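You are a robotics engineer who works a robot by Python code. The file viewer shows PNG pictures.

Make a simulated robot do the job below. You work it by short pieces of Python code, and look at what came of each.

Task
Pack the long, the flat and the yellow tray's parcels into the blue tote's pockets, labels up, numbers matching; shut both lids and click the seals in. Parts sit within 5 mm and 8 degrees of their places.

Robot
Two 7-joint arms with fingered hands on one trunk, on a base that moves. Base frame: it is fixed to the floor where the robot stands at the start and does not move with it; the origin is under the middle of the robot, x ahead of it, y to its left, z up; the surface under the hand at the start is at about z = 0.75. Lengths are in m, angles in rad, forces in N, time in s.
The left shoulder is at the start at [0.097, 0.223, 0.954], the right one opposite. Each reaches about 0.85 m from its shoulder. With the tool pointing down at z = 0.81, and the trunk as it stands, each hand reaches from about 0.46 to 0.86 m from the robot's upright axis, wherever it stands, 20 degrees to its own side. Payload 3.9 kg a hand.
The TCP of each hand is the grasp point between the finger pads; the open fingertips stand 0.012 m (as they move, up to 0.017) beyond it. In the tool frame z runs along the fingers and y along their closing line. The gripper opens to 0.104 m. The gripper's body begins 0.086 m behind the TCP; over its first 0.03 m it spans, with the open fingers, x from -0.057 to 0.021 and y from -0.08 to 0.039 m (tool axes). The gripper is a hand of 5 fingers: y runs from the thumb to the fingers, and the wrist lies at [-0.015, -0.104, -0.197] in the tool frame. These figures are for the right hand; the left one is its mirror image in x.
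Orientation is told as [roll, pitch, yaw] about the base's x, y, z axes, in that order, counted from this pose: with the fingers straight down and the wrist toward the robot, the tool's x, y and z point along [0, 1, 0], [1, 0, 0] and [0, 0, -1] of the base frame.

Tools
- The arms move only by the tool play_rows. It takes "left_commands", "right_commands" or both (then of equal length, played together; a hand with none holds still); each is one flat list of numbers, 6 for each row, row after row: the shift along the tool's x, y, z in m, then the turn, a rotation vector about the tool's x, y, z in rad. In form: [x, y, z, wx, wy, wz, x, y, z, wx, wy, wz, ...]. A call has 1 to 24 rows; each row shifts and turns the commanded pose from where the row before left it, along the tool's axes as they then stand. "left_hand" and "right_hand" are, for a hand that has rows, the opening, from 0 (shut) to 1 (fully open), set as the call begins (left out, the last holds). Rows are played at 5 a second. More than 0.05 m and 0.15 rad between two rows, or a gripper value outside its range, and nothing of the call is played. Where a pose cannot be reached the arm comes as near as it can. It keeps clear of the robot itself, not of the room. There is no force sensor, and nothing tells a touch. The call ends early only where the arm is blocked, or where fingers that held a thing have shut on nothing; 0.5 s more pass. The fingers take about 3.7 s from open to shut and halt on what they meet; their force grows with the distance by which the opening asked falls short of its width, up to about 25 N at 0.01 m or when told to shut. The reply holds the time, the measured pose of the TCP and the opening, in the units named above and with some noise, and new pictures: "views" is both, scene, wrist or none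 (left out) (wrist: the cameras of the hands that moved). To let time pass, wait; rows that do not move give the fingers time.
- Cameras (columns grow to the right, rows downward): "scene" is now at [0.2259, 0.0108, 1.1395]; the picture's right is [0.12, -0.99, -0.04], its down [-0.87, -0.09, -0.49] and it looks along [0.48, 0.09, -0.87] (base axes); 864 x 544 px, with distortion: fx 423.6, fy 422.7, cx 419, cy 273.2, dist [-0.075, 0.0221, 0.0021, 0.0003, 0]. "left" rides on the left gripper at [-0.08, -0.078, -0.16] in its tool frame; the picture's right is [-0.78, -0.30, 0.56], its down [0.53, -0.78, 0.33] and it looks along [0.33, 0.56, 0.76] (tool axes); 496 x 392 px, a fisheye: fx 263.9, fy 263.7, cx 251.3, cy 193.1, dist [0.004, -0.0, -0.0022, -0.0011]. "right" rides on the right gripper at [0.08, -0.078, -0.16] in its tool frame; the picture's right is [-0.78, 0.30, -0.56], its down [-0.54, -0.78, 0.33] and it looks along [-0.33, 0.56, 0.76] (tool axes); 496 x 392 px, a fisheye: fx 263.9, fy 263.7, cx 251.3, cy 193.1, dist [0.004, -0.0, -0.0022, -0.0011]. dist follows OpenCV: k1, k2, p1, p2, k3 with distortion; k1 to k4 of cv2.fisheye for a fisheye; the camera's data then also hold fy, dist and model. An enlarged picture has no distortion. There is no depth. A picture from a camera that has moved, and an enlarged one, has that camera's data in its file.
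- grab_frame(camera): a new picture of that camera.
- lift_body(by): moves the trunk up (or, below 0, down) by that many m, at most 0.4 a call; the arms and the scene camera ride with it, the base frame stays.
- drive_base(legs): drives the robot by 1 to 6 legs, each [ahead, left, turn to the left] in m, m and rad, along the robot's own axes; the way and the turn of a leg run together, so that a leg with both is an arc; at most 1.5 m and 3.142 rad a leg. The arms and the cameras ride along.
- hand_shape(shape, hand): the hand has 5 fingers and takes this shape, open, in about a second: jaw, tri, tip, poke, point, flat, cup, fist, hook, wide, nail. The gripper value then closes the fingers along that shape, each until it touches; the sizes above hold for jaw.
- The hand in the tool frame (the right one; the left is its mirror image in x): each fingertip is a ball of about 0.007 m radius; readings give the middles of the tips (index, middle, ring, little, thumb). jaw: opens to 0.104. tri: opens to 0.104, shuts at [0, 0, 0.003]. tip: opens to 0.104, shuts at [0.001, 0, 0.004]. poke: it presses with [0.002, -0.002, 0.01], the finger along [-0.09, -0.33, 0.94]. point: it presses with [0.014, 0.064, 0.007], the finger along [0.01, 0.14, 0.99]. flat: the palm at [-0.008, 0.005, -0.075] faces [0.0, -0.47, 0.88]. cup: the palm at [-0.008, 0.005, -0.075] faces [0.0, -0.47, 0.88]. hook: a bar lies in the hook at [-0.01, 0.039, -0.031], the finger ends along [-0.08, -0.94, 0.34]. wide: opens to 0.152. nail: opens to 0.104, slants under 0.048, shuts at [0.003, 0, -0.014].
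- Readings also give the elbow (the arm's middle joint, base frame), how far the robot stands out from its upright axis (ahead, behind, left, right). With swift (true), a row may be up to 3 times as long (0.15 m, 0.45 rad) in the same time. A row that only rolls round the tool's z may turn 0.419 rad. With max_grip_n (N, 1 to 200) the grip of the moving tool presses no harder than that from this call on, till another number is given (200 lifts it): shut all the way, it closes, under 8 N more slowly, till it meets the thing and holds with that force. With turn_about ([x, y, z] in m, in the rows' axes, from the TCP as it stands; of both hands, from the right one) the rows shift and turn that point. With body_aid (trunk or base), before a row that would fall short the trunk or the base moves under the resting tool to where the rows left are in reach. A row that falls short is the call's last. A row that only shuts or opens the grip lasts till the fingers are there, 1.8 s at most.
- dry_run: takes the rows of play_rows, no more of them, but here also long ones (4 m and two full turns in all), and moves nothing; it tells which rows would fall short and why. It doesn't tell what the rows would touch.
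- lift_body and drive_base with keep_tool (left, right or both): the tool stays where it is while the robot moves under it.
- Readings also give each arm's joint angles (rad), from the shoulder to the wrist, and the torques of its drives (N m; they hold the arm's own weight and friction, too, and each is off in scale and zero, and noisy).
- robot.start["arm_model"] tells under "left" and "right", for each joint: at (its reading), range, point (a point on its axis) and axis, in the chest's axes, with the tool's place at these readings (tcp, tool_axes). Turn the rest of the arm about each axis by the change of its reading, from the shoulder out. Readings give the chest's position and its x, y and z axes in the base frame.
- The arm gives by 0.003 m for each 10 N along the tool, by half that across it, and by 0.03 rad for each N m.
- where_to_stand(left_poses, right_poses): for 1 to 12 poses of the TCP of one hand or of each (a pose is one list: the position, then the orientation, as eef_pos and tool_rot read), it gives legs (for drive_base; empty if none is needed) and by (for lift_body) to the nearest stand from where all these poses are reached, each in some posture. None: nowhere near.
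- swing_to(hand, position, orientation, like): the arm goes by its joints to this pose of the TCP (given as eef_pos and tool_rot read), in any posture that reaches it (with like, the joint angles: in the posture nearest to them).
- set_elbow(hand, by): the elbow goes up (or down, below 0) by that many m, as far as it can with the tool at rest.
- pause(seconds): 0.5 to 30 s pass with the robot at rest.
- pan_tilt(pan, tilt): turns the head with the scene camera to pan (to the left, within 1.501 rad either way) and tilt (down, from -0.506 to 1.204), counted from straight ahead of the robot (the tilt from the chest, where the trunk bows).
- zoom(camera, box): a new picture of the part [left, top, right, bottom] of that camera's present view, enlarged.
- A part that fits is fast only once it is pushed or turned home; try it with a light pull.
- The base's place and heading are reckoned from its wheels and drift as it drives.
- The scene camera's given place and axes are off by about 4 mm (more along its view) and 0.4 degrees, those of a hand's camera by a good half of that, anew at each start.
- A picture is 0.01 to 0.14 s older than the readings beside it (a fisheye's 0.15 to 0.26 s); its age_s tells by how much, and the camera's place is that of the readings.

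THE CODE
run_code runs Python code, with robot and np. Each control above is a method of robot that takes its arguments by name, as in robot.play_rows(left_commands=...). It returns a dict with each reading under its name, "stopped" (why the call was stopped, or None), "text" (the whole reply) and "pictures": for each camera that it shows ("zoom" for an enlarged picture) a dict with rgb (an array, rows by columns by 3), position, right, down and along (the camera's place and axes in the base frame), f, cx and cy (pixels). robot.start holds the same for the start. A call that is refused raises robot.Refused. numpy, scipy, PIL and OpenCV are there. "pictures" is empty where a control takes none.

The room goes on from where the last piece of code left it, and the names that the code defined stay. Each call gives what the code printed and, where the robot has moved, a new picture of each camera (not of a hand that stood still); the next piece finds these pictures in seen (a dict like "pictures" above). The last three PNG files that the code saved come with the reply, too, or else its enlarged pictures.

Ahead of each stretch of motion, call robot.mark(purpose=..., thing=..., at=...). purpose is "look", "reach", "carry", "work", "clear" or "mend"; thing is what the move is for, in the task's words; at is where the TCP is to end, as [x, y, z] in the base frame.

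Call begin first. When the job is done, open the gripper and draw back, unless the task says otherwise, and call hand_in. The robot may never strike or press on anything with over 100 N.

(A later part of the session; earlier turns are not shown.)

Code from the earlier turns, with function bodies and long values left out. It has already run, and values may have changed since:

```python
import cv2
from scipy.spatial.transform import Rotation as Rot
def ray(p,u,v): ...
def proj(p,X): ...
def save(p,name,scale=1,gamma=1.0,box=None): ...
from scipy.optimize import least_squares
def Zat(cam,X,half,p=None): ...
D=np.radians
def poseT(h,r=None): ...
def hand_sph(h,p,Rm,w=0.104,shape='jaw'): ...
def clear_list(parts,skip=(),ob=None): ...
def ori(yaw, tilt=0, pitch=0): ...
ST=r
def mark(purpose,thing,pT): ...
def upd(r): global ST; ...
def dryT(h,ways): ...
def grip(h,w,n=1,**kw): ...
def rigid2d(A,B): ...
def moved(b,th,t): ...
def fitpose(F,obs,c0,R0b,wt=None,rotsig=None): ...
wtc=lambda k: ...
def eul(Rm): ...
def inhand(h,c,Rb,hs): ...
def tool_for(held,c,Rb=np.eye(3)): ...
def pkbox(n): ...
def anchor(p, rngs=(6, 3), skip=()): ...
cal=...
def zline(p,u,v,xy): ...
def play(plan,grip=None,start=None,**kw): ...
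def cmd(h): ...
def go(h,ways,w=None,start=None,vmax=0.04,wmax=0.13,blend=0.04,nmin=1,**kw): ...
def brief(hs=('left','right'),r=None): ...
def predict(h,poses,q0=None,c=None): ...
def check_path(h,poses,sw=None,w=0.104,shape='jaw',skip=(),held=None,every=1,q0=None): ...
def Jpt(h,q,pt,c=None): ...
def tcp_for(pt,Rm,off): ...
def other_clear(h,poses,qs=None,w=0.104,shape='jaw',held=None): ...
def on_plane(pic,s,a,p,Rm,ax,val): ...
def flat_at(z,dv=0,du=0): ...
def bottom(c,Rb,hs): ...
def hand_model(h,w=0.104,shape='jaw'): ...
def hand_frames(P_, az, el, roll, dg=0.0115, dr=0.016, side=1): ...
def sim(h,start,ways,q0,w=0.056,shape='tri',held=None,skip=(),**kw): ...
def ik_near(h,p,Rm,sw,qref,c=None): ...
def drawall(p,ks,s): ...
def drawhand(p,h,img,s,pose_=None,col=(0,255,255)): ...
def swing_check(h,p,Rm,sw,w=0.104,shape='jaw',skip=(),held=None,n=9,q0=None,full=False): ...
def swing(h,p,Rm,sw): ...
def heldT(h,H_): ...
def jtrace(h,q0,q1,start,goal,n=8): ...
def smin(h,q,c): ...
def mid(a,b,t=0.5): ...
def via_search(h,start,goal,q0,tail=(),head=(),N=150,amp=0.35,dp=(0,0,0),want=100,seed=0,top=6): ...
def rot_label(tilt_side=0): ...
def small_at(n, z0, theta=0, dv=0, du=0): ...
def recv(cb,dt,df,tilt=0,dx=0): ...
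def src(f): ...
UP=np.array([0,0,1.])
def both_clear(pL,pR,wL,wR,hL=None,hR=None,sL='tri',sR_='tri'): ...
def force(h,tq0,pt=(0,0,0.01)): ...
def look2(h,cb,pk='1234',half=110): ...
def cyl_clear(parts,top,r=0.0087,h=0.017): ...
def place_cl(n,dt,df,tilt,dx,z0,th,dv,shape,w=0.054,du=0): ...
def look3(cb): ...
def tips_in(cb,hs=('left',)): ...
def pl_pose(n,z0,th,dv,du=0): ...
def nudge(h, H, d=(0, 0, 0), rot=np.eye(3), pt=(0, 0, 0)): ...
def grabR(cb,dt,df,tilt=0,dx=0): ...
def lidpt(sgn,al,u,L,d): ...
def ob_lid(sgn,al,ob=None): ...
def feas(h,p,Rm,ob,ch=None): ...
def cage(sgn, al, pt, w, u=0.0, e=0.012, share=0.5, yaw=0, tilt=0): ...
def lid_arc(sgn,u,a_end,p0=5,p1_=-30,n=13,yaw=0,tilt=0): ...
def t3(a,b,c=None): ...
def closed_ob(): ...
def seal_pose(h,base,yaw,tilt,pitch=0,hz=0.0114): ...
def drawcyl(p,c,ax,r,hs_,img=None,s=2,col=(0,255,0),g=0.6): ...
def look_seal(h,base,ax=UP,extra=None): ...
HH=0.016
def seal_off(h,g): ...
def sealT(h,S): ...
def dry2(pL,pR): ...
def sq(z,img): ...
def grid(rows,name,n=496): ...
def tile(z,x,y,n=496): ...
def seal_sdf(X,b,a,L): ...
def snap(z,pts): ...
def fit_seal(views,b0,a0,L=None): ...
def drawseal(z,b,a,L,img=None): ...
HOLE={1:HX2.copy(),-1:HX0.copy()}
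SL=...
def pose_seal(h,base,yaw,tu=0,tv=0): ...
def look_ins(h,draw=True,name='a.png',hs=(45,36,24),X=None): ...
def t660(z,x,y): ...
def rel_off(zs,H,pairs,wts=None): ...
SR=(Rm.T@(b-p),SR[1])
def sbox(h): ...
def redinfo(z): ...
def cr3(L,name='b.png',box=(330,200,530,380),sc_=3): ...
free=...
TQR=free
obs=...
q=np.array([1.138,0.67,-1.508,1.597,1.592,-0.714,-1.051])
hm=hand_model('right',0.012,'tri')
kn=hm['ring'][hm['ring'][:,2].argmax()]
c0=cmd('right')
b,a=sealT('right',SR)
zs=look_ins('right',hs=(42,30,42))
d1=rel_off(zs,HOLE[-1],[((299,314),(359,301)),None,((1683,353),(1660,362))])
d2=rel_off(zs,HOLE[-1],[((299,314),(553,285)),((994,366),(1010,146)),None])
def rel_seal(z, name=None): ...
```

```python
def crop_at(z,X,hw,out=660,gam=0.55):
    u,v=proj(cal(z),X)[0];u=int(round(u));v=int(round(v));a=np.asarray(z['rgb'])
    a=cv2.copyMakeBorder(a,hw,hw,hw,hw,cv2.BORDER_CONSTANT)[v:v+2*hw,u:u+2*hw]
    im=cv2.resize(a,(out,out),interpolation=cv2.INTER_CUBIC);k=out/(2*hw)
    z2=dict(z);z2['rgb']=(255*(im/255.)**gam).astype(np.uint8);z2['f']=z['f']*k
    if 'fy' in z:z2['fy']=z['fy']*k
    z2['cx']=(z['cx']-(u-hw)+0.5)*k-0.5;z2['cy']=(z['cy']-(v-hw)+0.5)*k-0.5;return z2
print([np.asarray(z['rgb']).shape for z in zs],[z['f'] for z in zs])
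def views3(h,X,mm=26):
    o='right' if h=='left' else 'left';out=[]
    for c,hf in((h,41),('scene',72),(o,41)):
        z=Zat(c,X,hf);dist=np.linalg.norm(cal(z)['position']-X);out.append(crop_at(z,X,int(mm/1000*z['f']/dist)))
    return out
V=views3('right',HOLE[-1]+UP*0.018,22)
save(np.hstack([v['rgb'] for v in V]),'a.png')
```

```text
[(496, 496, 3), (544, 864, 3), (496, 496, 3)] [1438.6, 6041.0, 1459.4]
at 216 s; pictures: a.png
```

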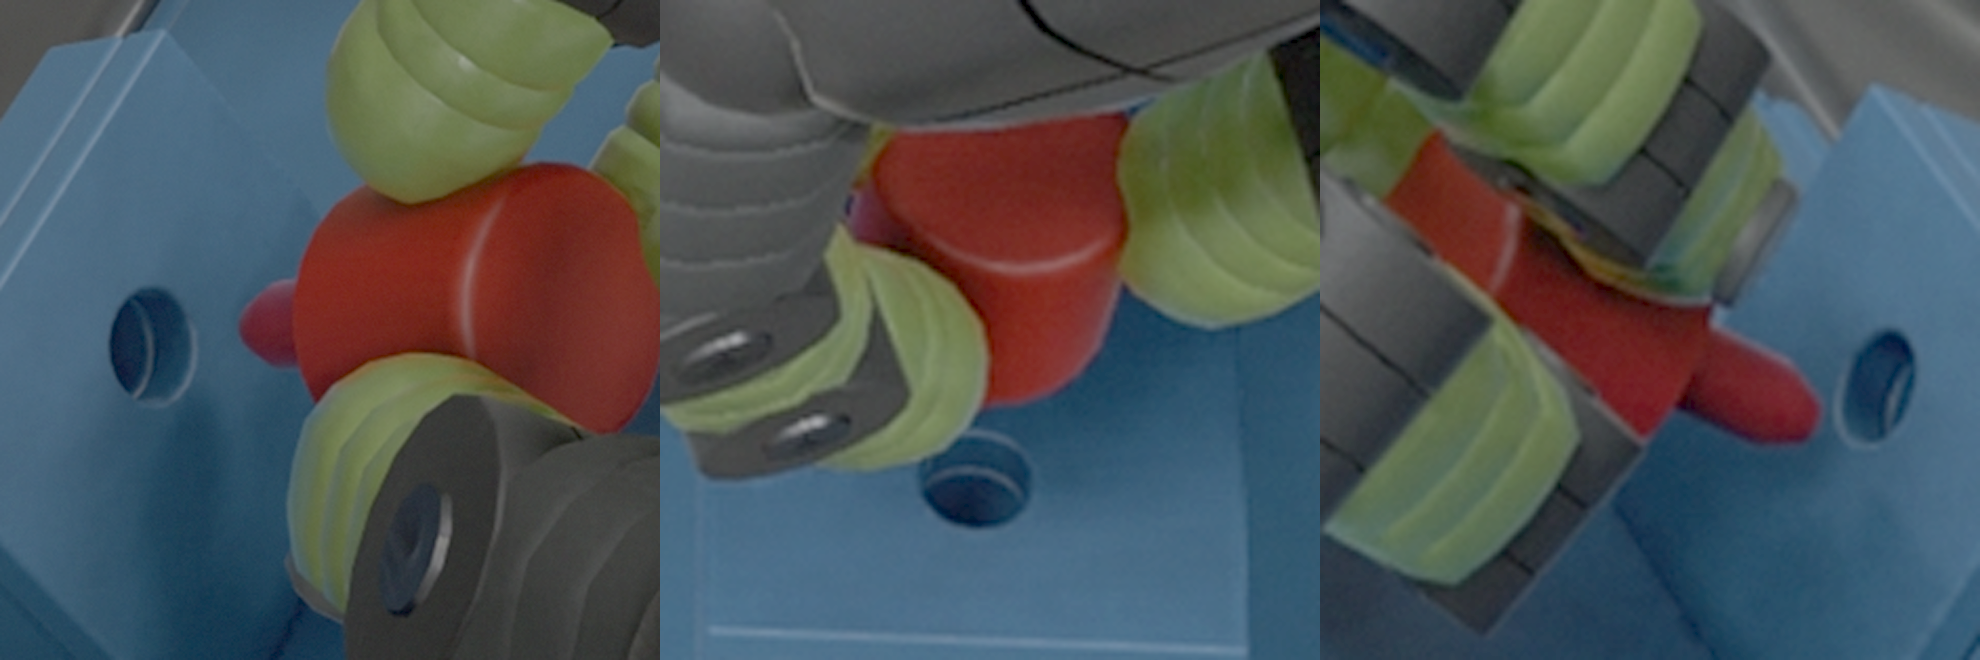

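```python
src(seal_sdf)
def fit_rel(V,H,holes,sils,rims,b0,L=None):
    W_=[]
    for z,hp,sil,rim in zip(V,holes,sils,rims):
        c_=cal(z);dd=np.array(t660(z,*hp))-proj(c_,H)[0] if hp else np.zeros(2)
        f=lambda p:ray(c_,*(np.array(t660(z,*p))-dd))[1]
        W_.append((c_['position'],[f(p) for p in sil],[f(p) for p in rim]))
    ts=np.linspace(-0.025,0.025,600)
    def un(x): a=UP+np.array([x[3],x[4],0])*50;return b0+x[:3],a/np.linalg.norm(a),(L or 0.0145+x[5])
    def res(x):
        b,a,L_=un(x);r=[x[5]*100]
        for o,S,Rr in W_:
            for d in S:d=d/np.linalg.norm(d);r.append(seal_sdf(o+d*((b-o)@d+ts)[:,None],b,a,L_).min()*1000)
            for d in Rr:
                top=b+a*(HH-0.0003);X=o+d*((top-o)@a)/(d@a);r.append((np.linalg.norm(X-top)-0.0084)*1000*0.6)
        return np.array(r)
    s=least_squares(res,np.zeros(6)+1e-5,x_scale=0.001,loss='soft_l1',f_scale=0.2);b,a,L_=un(s.x)
    print('base',np.round((b-H)*1000,1),'tip',np.round((b-a*L_-H)*1000,1),'tilt u %.1f v %.1f'%tuple(np.degrees(a[:2])),'L %.4f'%L_,'rms %.2f'%np.sqrt(np.mean(s.fun**2)));print(np.round(s.fun,1));return b,a,L_
fr=fit_rel(V,HOLE[-1],[(153,346),(975,479),(1877,388)],
 [[(240,328),(256,297),(275,282),(262,357),(285,366),(294,310),(297,270),(315,230),(340,203),(300,360),(312,393),(550,162),(585,172),(620,200),(650,385),(625,425),(600,432)],
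  [(1000,405),(1040,397),(1075,376),(1102,335),(1116,290)],
  [(1820,415),(1800,442),(1770,443),(1720,425),(1690,410),(1740,338),(1780,358),(1805,382),(1662,420),(1712,320),(1395,190),(1425,145)]],
 [[(497,205),(470,260),(467,320)],[(940,252),(1010,270),(1070,262),(1110,240)],[(1510,230),(1497,278)]],HOLE[-1]+UP*0.021)
```

```text
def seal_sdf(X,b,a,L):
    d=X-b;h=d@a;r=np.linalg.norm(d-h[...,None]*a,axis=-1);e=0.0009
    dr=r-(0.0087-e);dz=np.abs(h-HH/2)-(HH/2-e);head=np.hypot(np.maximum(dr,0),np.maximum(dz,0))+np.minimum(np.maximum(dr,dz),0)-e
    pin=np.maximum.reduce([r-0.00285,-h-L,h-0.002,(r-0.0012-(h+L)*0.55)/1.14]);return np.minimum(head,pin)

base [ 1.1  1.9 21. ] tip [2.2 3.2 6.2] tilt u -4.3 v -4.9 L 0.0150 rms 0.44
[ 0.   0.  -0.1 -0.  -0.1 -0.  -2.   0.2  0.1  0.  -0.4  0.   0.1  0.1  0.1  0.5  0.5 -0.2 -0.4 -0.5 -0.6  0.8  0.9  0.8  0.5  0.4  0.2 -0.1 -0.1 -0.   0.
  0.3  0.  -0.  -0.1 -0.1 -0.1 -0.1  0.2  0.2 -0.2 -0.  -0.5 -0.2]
at 216 s; pictures: none, as the robot has not moved
```

```python
p,Rm=poseT('right');a=np.array([np.sin(D(-4.1)),np.sin(D(-4.0)),1]);a/=np.linalg.norm(a);b=HOLE[-1]+np.array([1.1,2.0,21.0])/1000
SR=(Rm.T@(b-p),Rm.T@a)
print('before',clear_list(hand_sph('right',np.array([-0.1832,-0.0496,0.8281]),Rm,0.011,'tri'))[:2])
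for tu in(-4,-3,-2):
    for tv in(-2,-1,0):
        g=pose_seal('right',HOLE[-1],100,tu,tv);print(tu,tv,np.round(g[0],4),np.round(np.degrees(Rot.from_matrix(g[1]@Rm.T).as_rotvec()),1),clear_list(hand_sph('right',*g,0.011,'tri'))[:2])
```

```text
before [(0.0011, 'index', 'tab-1'), (0.003, 'little', 'lids')]
-4 -2 [-0.1846 -0.0508  0.8292] [-2.   0.1  0.2] [(0.0018, 'index', 'tab-1'), (0.0045, 'little', 'lids')]
-4 -1 [-0.1846 -0.0505  0.8292] [-3.   0.1  0.1] [(0.0016, 'index', 'tab-1'), (0.0044, 'little', 'lids')]
-4 0 [-0.1846 -0.0503  0.8292] [-4.   0.1  0. ] [(0.0015, 'index', 'tab-1'), (0.0044, 'little', 'lids')]
-3 -2 [-0.1843 -0.0508  0.8292] [-2.   1.1  0.3] [(0.002, 'index', 'tab-1'), (0.0037, 'little', 'lids')]
-3 -1 [-0.1843 -0.0505  0.8292] [-3.   1.1  0.2] [(0.0019, 'index', 'tab-1'), (0.0036, 'little', 'lids')]
-3 0 [-0.1843 -0.0503  0.8293] [-4.   1.1  0.1] [(0.0017, 'index', 'tab-1'), (0.0035, 'little', 'lids')]
-2 -2 [-0.184  -0.0508  0.8293] [-2.   2.1  0.3] [(0.0022, 'index', 'tab-1'), (0.0029, 'little', 'lids')]
-2 -1 [-0.184  -0.0505  0.8293] [-3.   2.1  0.2] [(0.0021, 'index', 'tab-1'), (0.0029, 'little', 'lids')]
-2 0 [-0.184  -0.0503  0.8293] [-4.   2.1  0.1] [(0.0019, 'index', 'tab-1'), (0.0028, 'little', 'lids')]
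at 216 s; pictures: none, as the robot has not moved
```

```python
def st(h):
    S=SR if h=='right' else SL;H=HOLE[-1 if h=='right' else 1];b,a=sealT(h,S)
    print('base',np.round((b-H)*1000,1),'tilt',np.round(np.degrees(a[:2]),1),'F',force(h,TQR if h=='right' else TQL),'cmd-pose',np.round((cmd(h)[0]-poseT(h)[0])*1000,1),'w',ST[h+'_gripper_width'])
OFF=np.array([-0.0004,-0.0006,0])
gR=lambda z:pose_seal('right',HOLE[-1]+OFF+UP*z,100,-2.5,-1)
mark('work','right seal',gR(0)[0])
r=play({'right':[gR(0.020),gR(0.018),gR(0.014),gR(0.010)]})
st('right')
V=views3('right',HOLE[-1]+UP*0.012,22)
save(np.hstack([v['rgb'] for v in V]),'a.png')
```

```text
right err mm [1.5 1.9 0.3] deg [-0.25 -0.28 -0.03]
["right joints allow a turn about the tool's z of: [2.967, -2.618]"]
base [ 1.1  1.2 10.3] tilt [-2.8 -0.7] F [-0.8 -0.2  0. ] cmd-pose [-1.5 -1.9 -0.3] w 0.0105
at 218 s; pictures: scene, right, a.png
```

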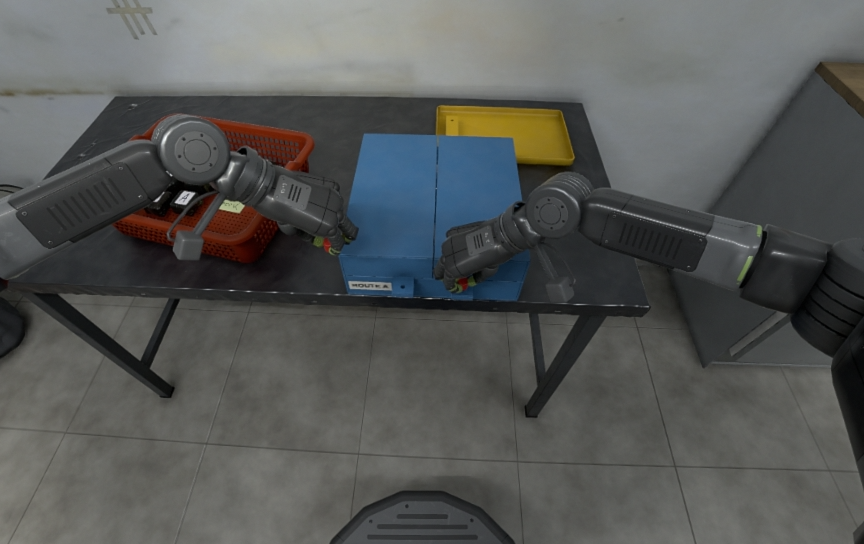

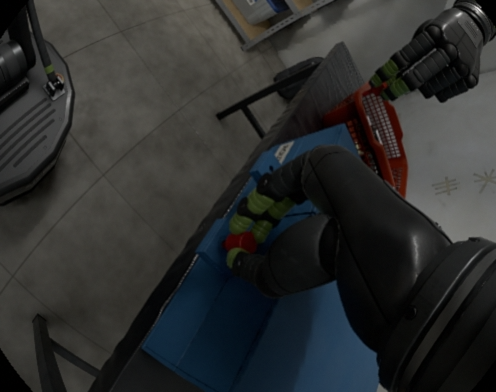

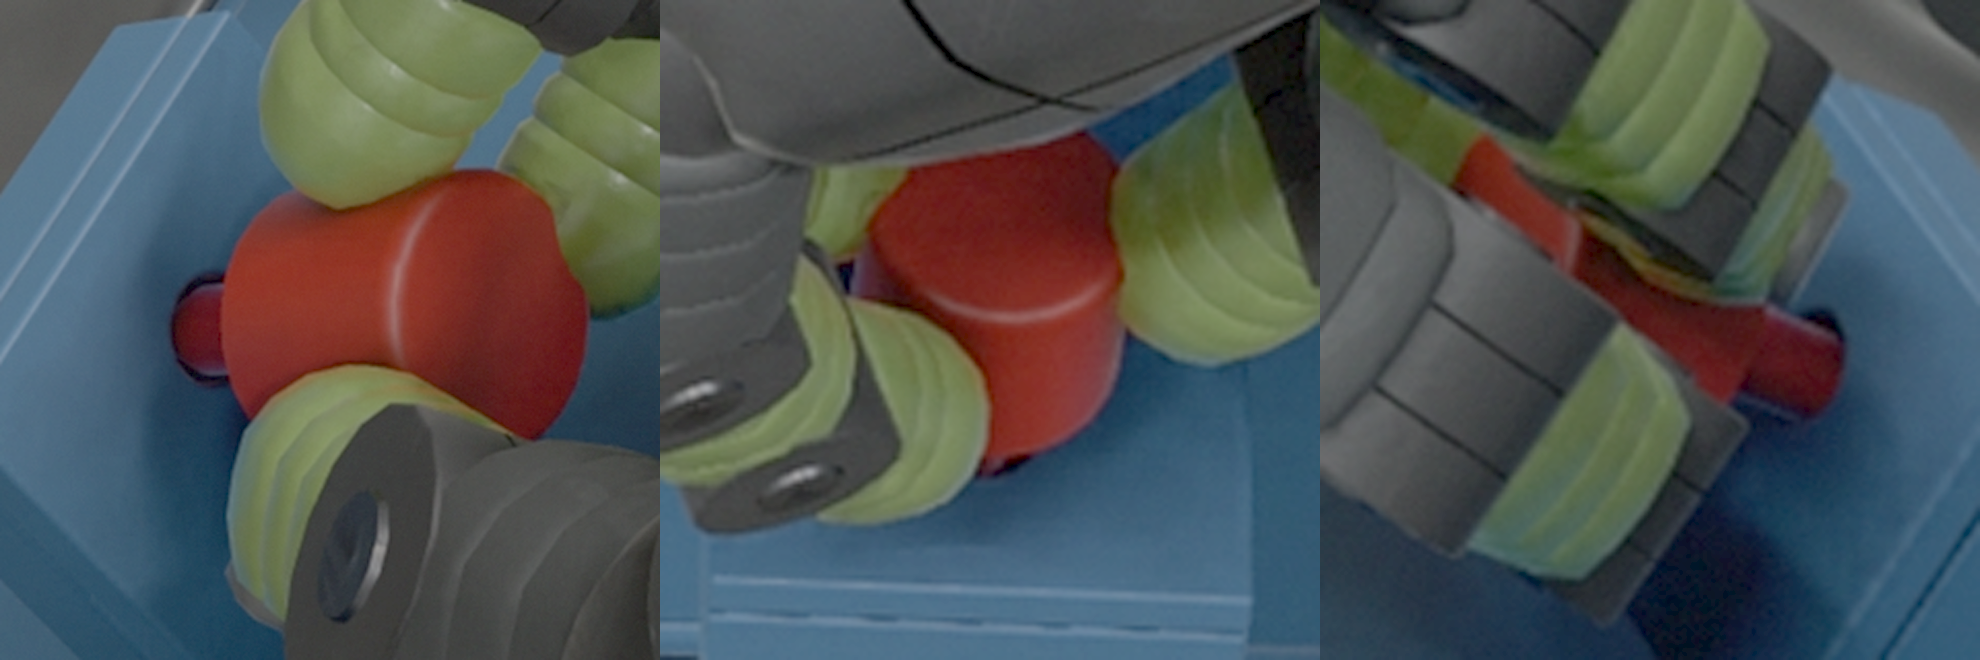

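```python
OFF=np.array([-0.0007,-0.0009,0])
LG=[]
def step(h,gs,**kw):
    play({h:gs},**kw);st(h);z=crop_at(sbox(h),HOLE[-1 if h=='right' else 1]+UP*0.003,85,out=490);LG.append(z)
step('right',[gR(0.006),gR(0.002)],grip={'right':0.0},max_grip_n=16)
step('right',[gR(-0.001)])
step('right',[gR(-0.004)])
step('right',[gR(-0.007),gR(-0.010)])
save(np.hstack([v['rgb'] for v in LG]),'b.png')
V=views3('right',HOLE[-1]+UP*0.006,22)
save(np.hstack([v['rgb'] for v in V]),'a.png');Vp=V
```

```text
right err mm [ 1.5 -0.1  0.3] deg [-0.03 -0.24 -0.14]
["right joints allow a turn about the tool's z of: [2.967, -2.618]"]
base [ 0.9 -1.   2.3] tilt [-2.7 -1. ] F [ 1.1  2.1 -1.8] cmd-pose [-1.5  0.1 -0.3] w 0.0102
right err mm [ 0.7 -0.6  1.3] deg [-0.01 -0.36 -0.14]
["right joints allow a turn about the tool's z of: [2.967, -2.618]"]
base [ 0.1 -1.5  0.3] tilt [-2.9 -1. ] F [ 0.7  1.1 -3.7] cmd-pose [-0.7  0.6 -1.3] w 0.0102
right err mm [2.  1.2 3.2] deg [-0.01 -0.36 -0.14]
["right joints allow a turn about the tool's z of: [3.142, -2.618]"]
base [ 1.4  0.3 -0.8] tilt [-2.9 -1. ] F [  2.3   3.4 -10. ] cmd-pose [-2.  -1.2 -3.2] w 0.0103
right err mm [1.9 1.6 8.8] deg [ 0.18 -0.44 -0.2 ]
["right joints allow a turn about the tool's z of: [3.142, -2.618]"]
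base [ 1.3  0.7 -1.1] tilt [-2.9 -1.2] F [  1.1   3.4 -15.2] cmd-pose [-1.9 -1.6 -8.8] w 0.0106
at 220 s; pictures: scene, right, b.png, a.png
```

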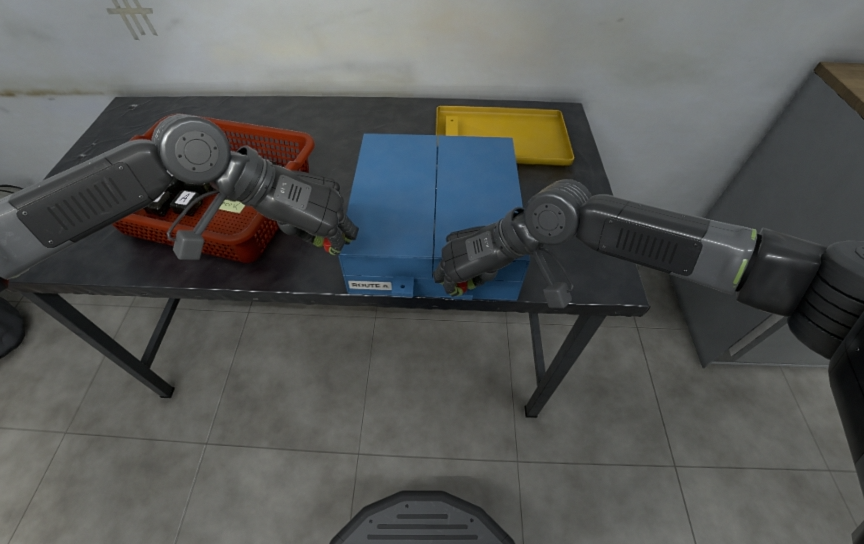

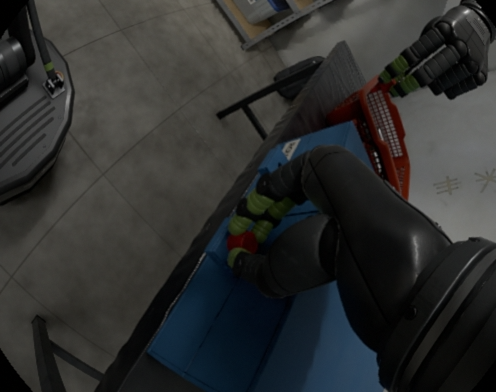

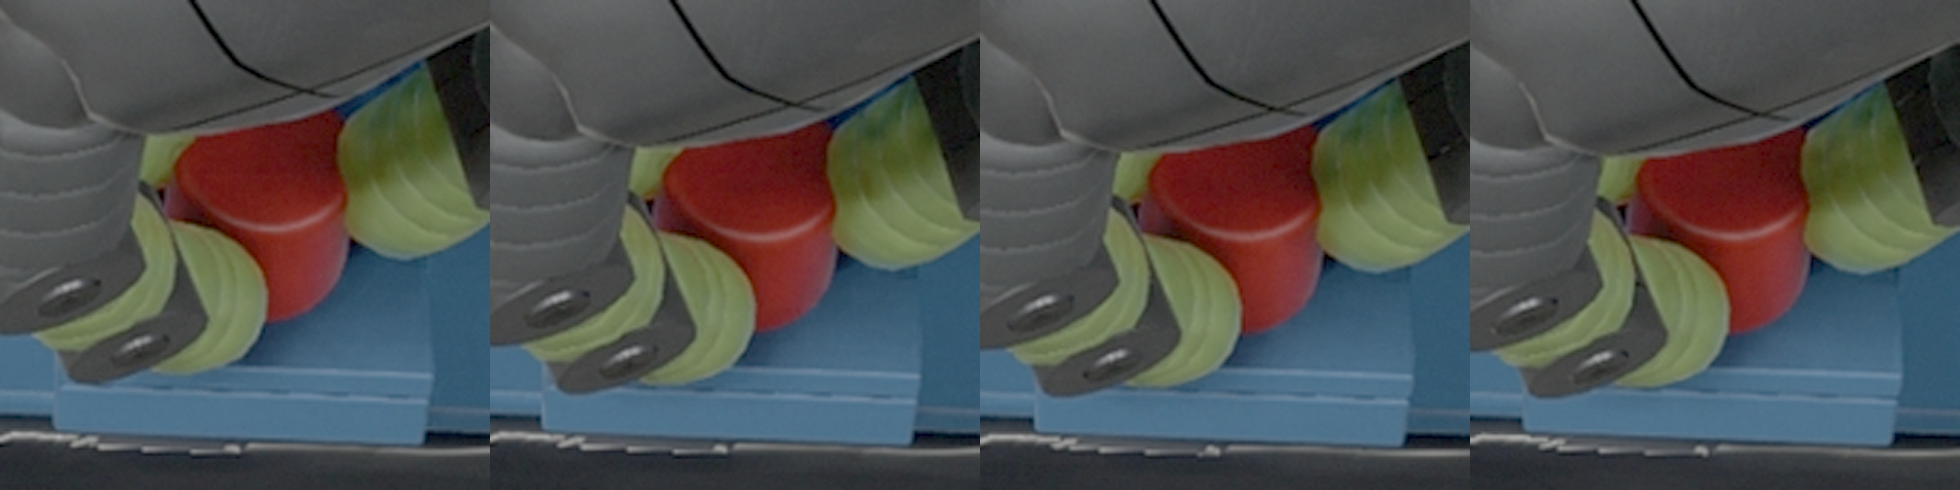

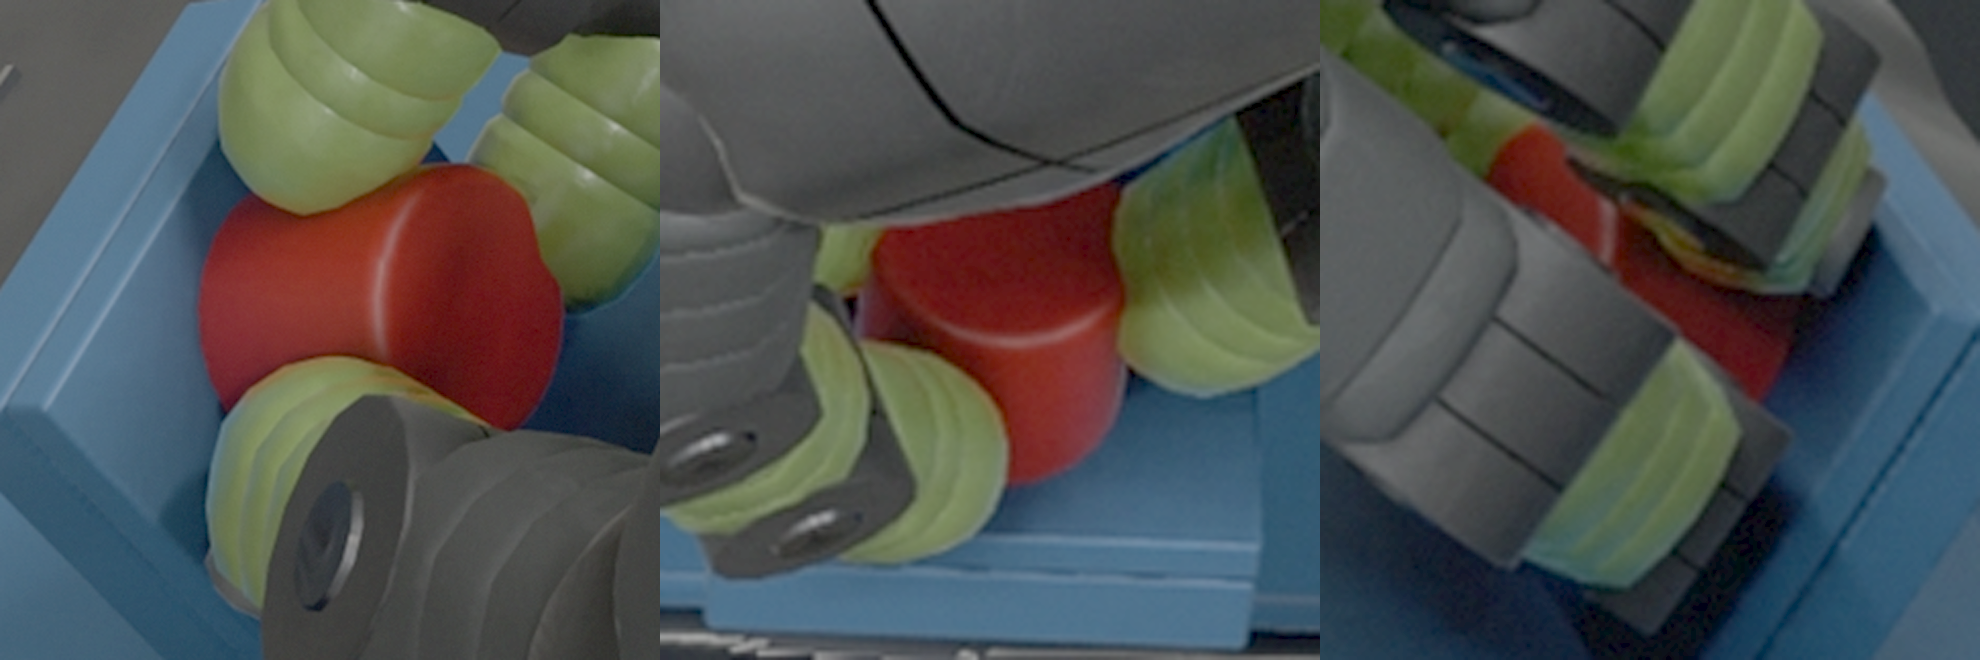

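```python
OFF=np.array([-0.0003,-0.0009,0])
LG=LG[-1:]
play({'right':[gR(-0.004),gR(0.0),gR(0.002)]});st('right')
upd(robot.pause(seconds=0.5));st('right')
LG.append(crop_at(sbox('right'),HOLE[-1]+UP*0.003,85,out=490))
V=views3('right',HOLE[-1]+UP*0.006,22)
save(np.vstack([np.hstack([v['rgb'] for v in Vp]),np.hstack([v['rgb'] for v in V])]),'a.png')
brief(['right'])
```

```text
right err mm [ 1.4  0.2 -0.7] deg [-0.2  -0.27 -0.2 ]
["right joints allow a turn about the tool's z of: [2.967, -2.618]"]
base [ 1.2 -0.8  1.3] tilt [-2.8 -0.8] F [-0.6  0.1  1.2] cmd-pose [-1.4 -0.2  0.7] w 0.0102
base [ 1.2 -0.7  1.4] tilt [-2.7 -1. ] F [-0.6 -0.   2.4] cmd-pose [-1.5 -0.2  0.6] w 0.0101
right T [-0.183  -0.0512  0.8307] rpy [-14.8   1.6 100. ] w 0.0101 tri sw 86 q [ 1.18   0.644 -1.534  1.588  1.571 -0.773 -0.99 ] 
   tips [[0.0093, 0.0094, 0.0037], [-0.0089, 0.0111, 0.0039], [-0.0253, -0.0049, -0.0649], [-0.0376, -0.0055, -0.07], [0.0002, -0.013, 0.003]] tq [15.59, 1.26, 8.19, 2.59, 0.4, 0.65, 0.01]
t 221.3 chestT [-0.6829 -0.0039  1.2061]
at 221 s; pictures: scene, a.png
```

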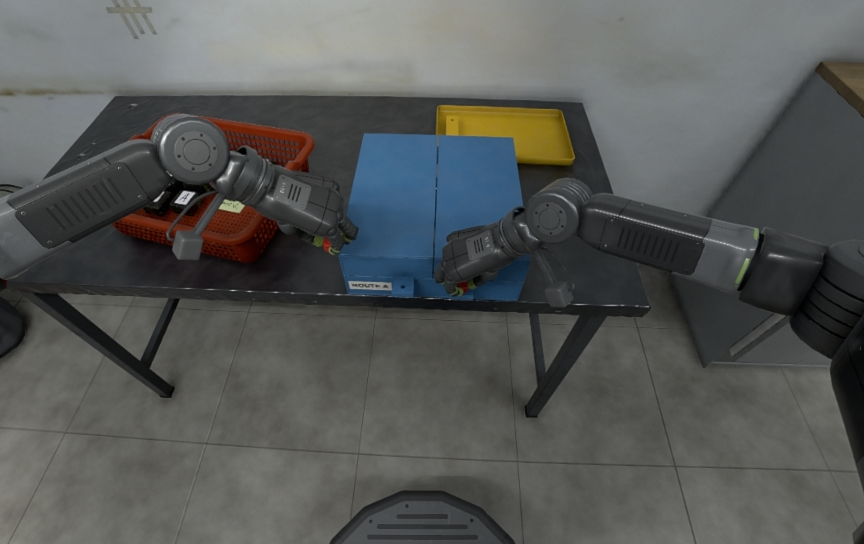

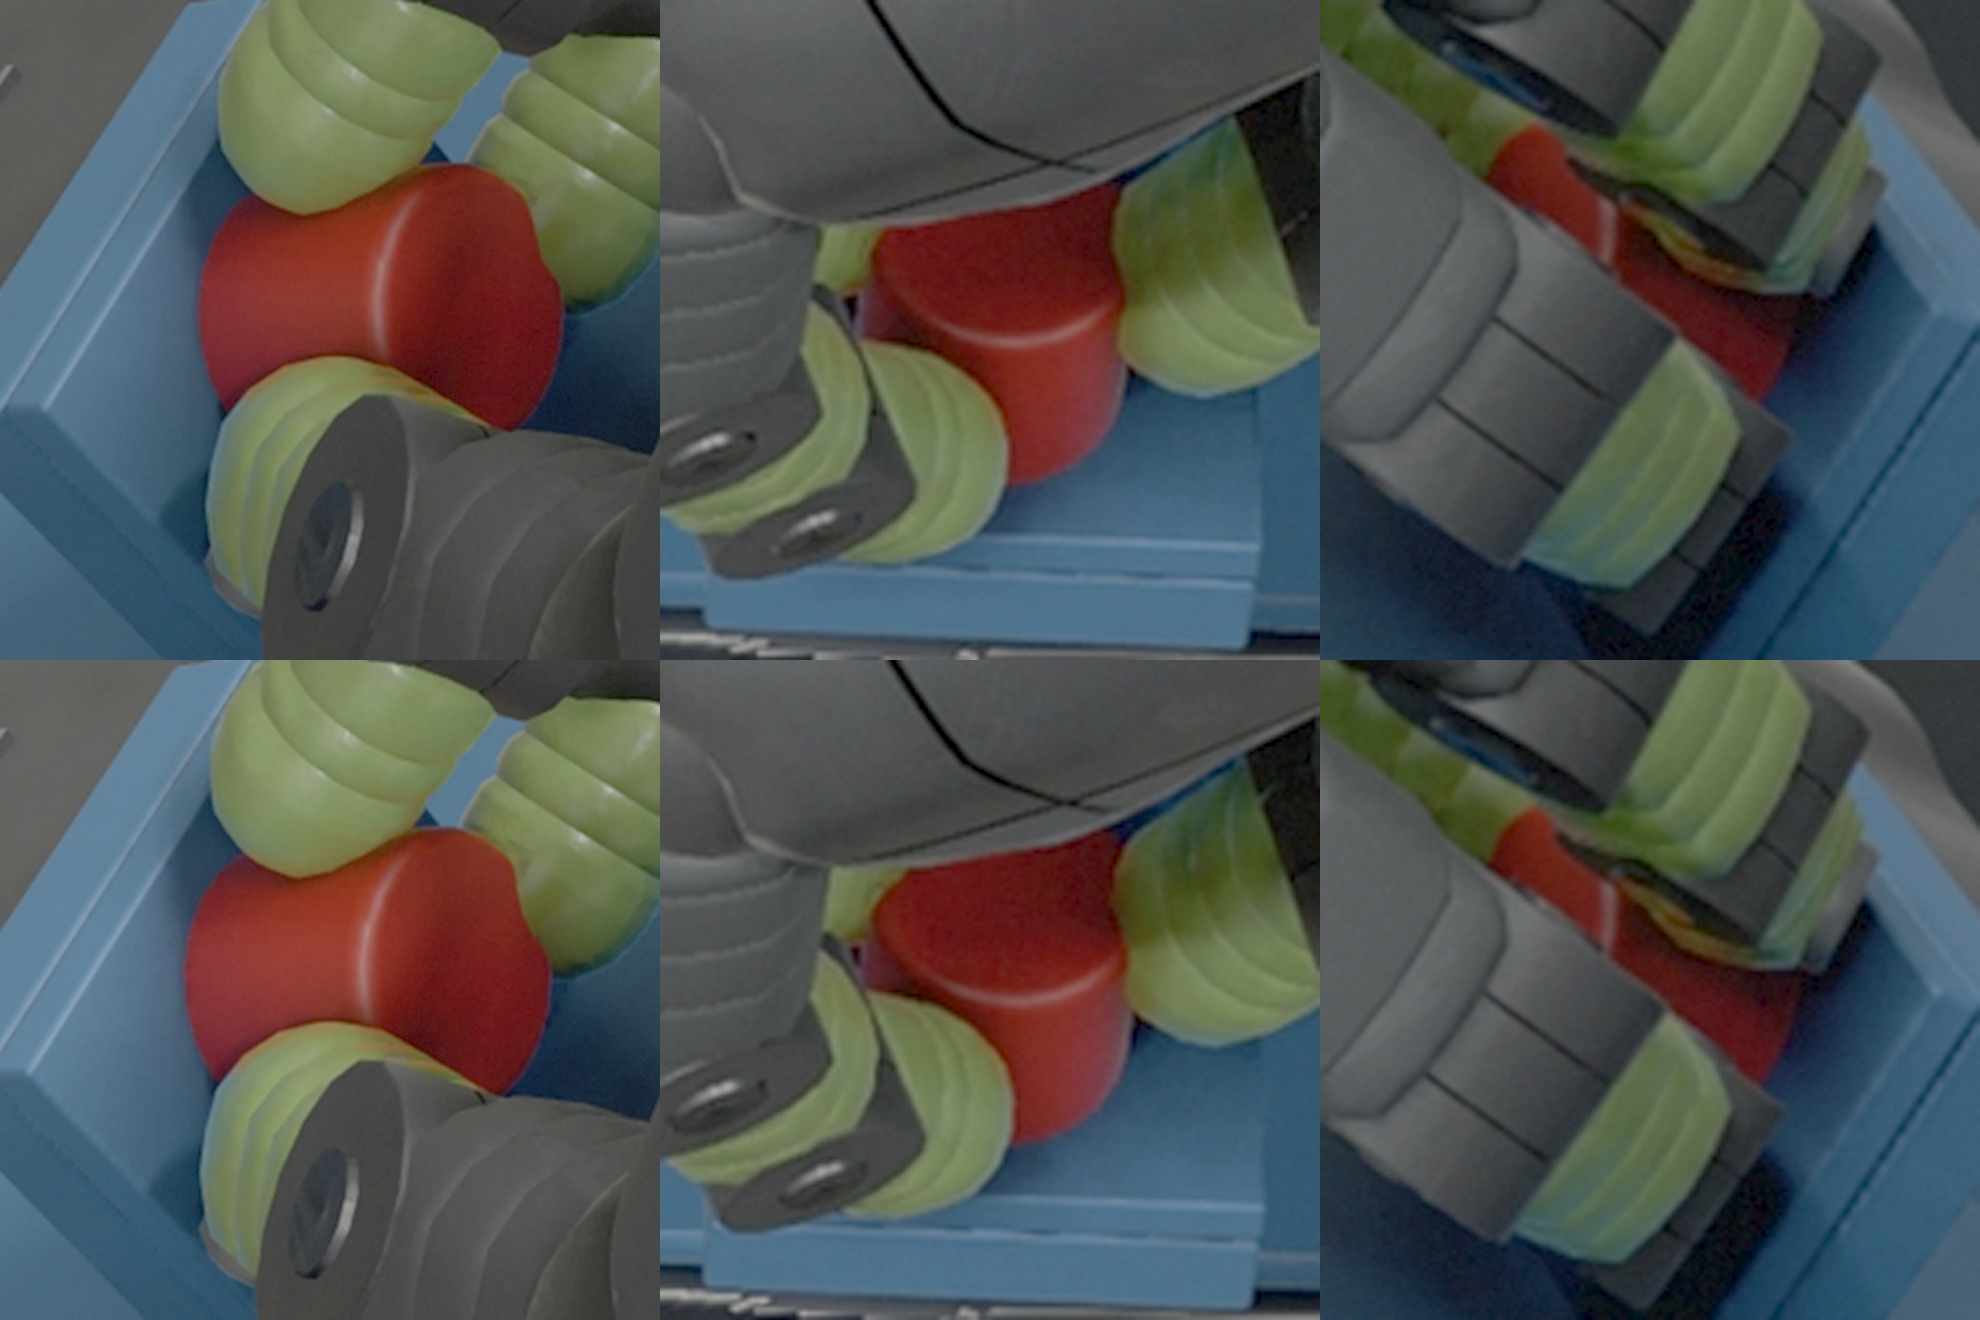

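```python
OFF=np.array([0.0,-0.0009,0])
play({'right':[gR(0.003)]});st('right')
upd(robot.pause(seconds=0.5));st('right')
V=views3('right',HOLE[-1]+UP*0.006,22)
save(np.vstack([np.hstack([v['rgb'] for v in Vp]),np.hstack([v['rgb'] for v in V])]),'a.png')
brief(['right'])
```

```text
right err mm [ 1.2  0.2 -1.3] deg [-0.21 -0.22 -0.15]
["right joints allow a turn about the tool's z of: [2.967, -2.618]"]
base [ 1.3 -0.8  1.7] tilt [-2.7 -0.8] F [-0.9  0.5  5.7] cmd-pose [-1.2 -0.2  1.3] w 0.0099
base [0.9 0.4 0.4] tilt [-2.7 -0.8] F [-0.4 -0.2  6.5] cmd-pose [-0.8 -1.3  2.6] w 0.0098
right T [-0.1834 -0.0501  0.8297] rpy [-14.8   1.8  99.9] w 0.0098 tri sw 86 q [ 1.18   0.644 -1.532  1.59   1.571 -0.775 -0.988] 
   tips [[0.0093, 0.0094, 0.0037], [-0.0089, 0.0111, 0.0039], [-0.0253, -0.0049, -0.0649], [-0.0376, -0.0055, -0.07], [0.0002, -0.013, 0.003]] tq [17.47, 1.21, 9.78, 3.09, 0.61, 1.23, 0.02]
t 222.2 chestT [-0.6826 -0.0041  1.2061]
at 222 s; pictures: scene, a.png
```

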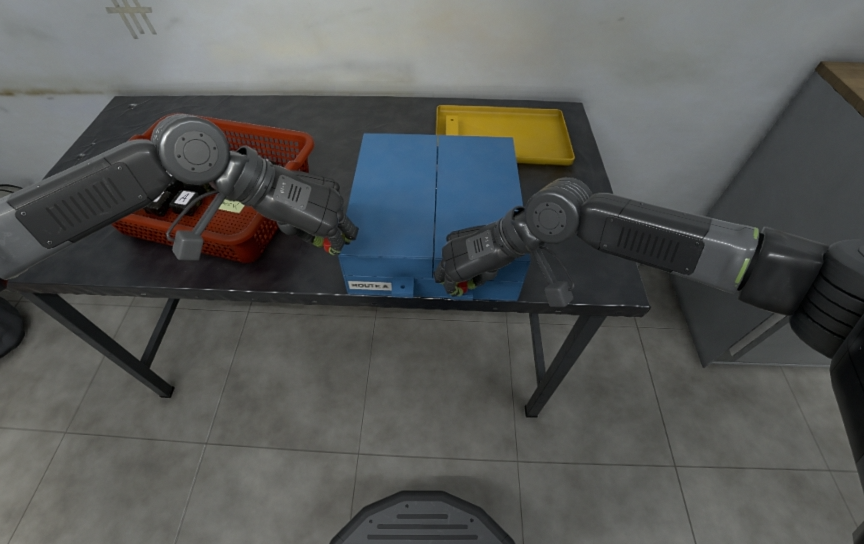

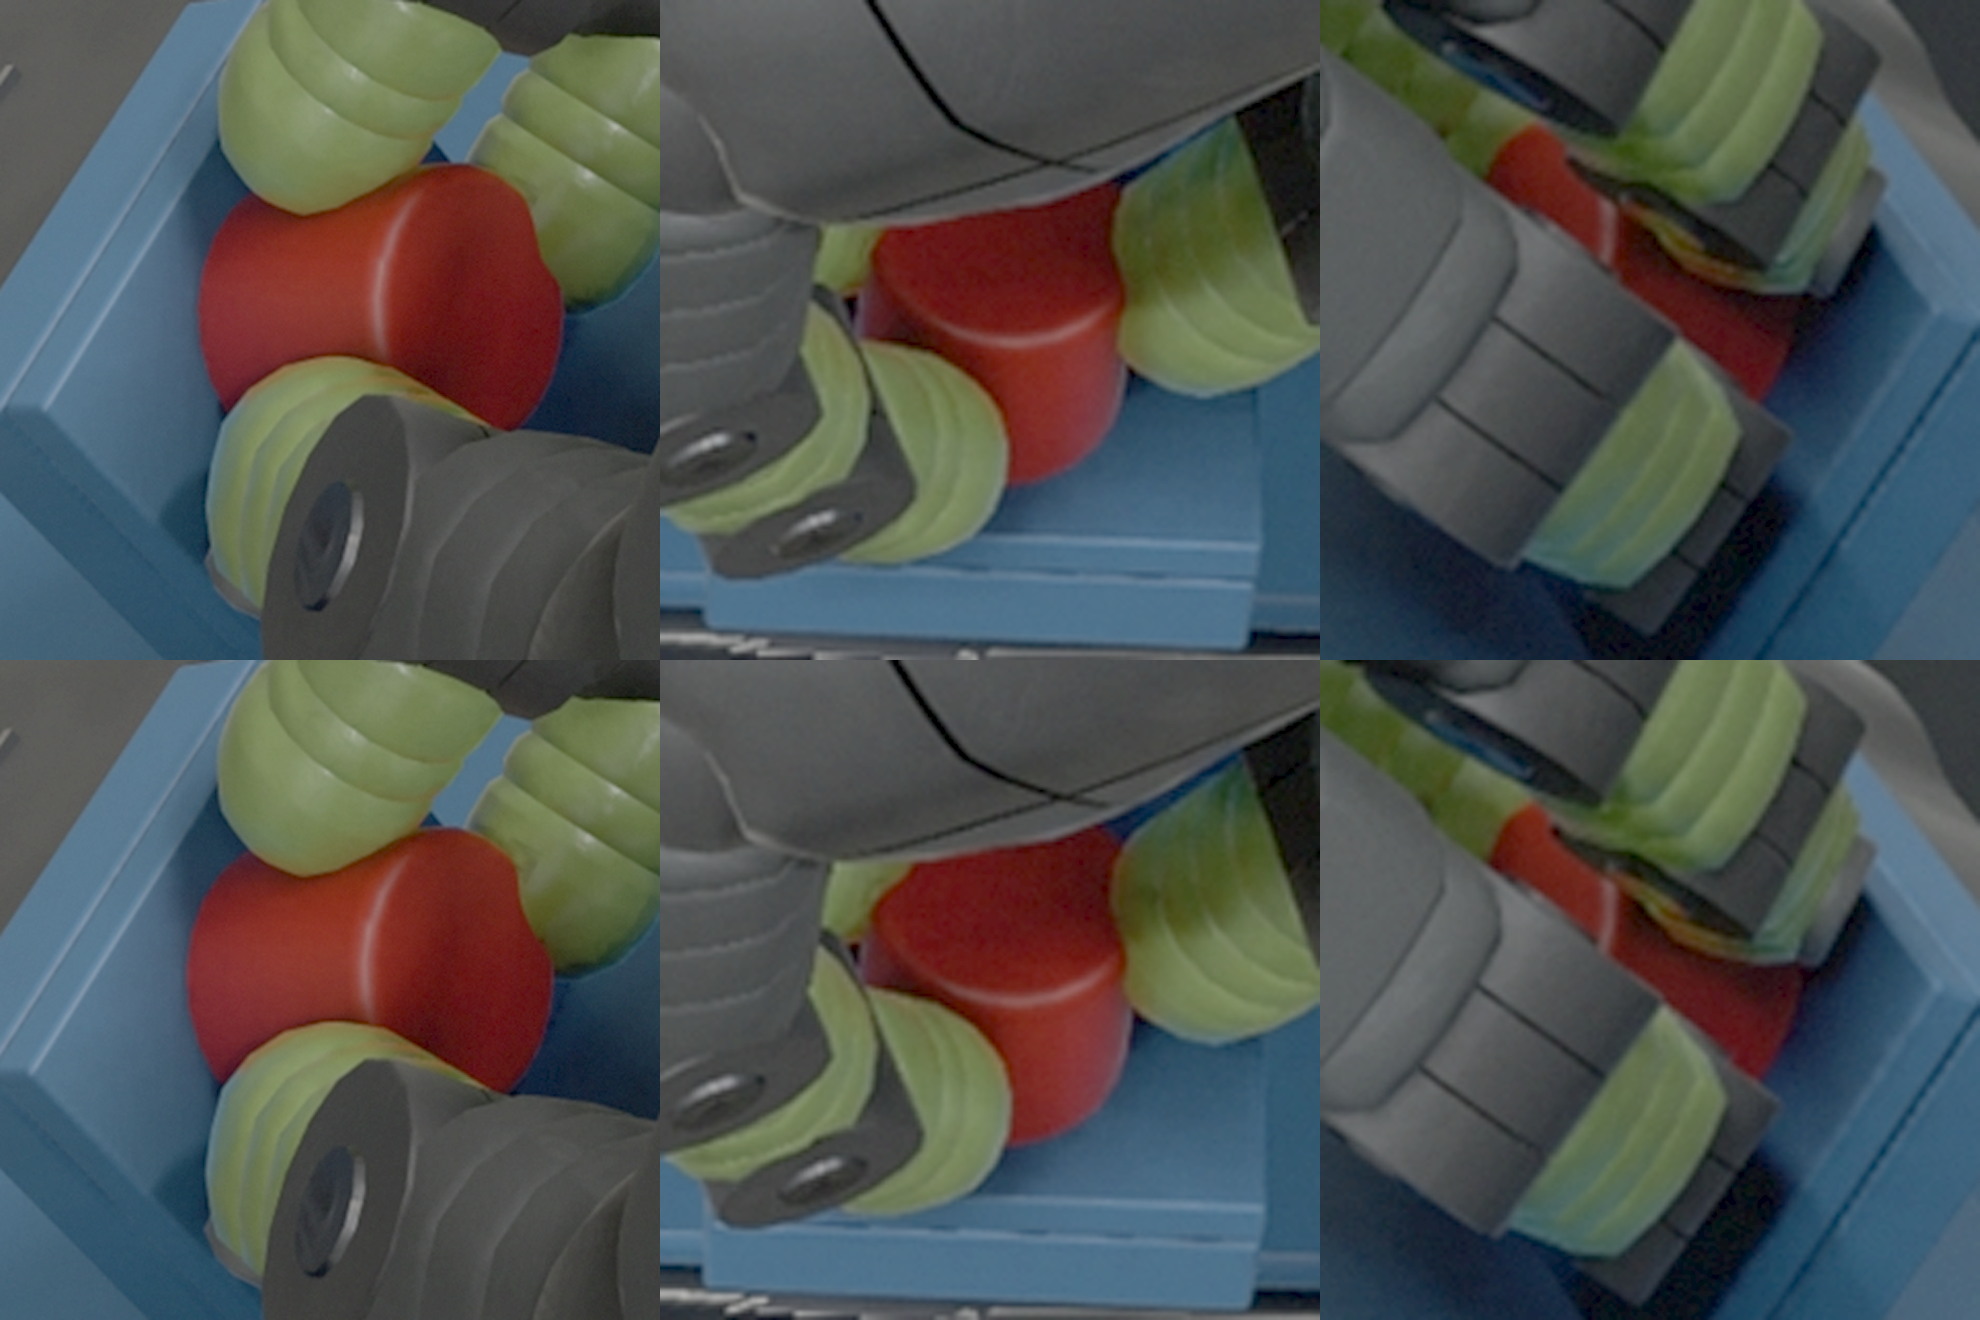

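```python
RW=(np.array([-0.19,-0.145,0.93]),ori(98,-19))
mark('clear','right seal',RW[0])
play({'right':[gR(0.0012)]*3},{'right':0.026});st('right')
brief(['right','left'])
V=views3('right',HOLE[-1]+UP*0.006,22)
save(np.vstack([np.hstack([v['rgb'] for v in Vp]),np.hstack([v['rgb'] for v in V])]),'a.png')
```

```text
right err mm [-0.5  1.4  1.1] deg [ 0.   -0.41 -0.14]
["right joints allow a turn about the tool's z of: [2.967, -2.618]"]
base [-0.4  0.5  2.3] tilt [-2.9 -1. ] F [-0.1  0.4 -0.7] cmd-pose [ 0.5 -1.4 -1.1] w 0.0259
right T [-0.1847 -0.05    0.8316] rpy [-15.1   1.7  99.9] w 0.0259 tri sw 86 q [ 1.18   0.646 -1.532  1.592  1.569 -0.773 -0.988] 
   tips [[0.0091, 0.0193, 0.0039], [-0.0092, 0.0203, 0.0035], [-0.0245, -0.0064, -0.0599], [-0.0371, -0.0072, -0.0653], [0.0003, -0.0211, 0.0028]] tq [14.39, 1.4, 7.05, 2.23, 0.25, 0.75, 0.07]
left T [-0.1906  0.1552  0.9368] rpy [ 19.1   0.2 -98.2] w 0.0091 tri sw 81 q [ 1.234  0.873 -1.323  1.745  1.735 -0.97  -1.15 ] 
   tips [[-0.0094, 0.0102, 0.0036], [0.0093, 0.0141, 0.0044], [0.0252, -0.0051, -0.0642], [0.0368, -0.0058, -0.0708], [-0.0003, -0.0132, 0.0028]] tq [12.42, 1.87, 8.92, 1.32, 0.51, 0.8, -0.02]
t 223.5 chestT [-0.6812 -0.0045  1.2045]
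at 223 s; pictures: scene, right, a.png
```

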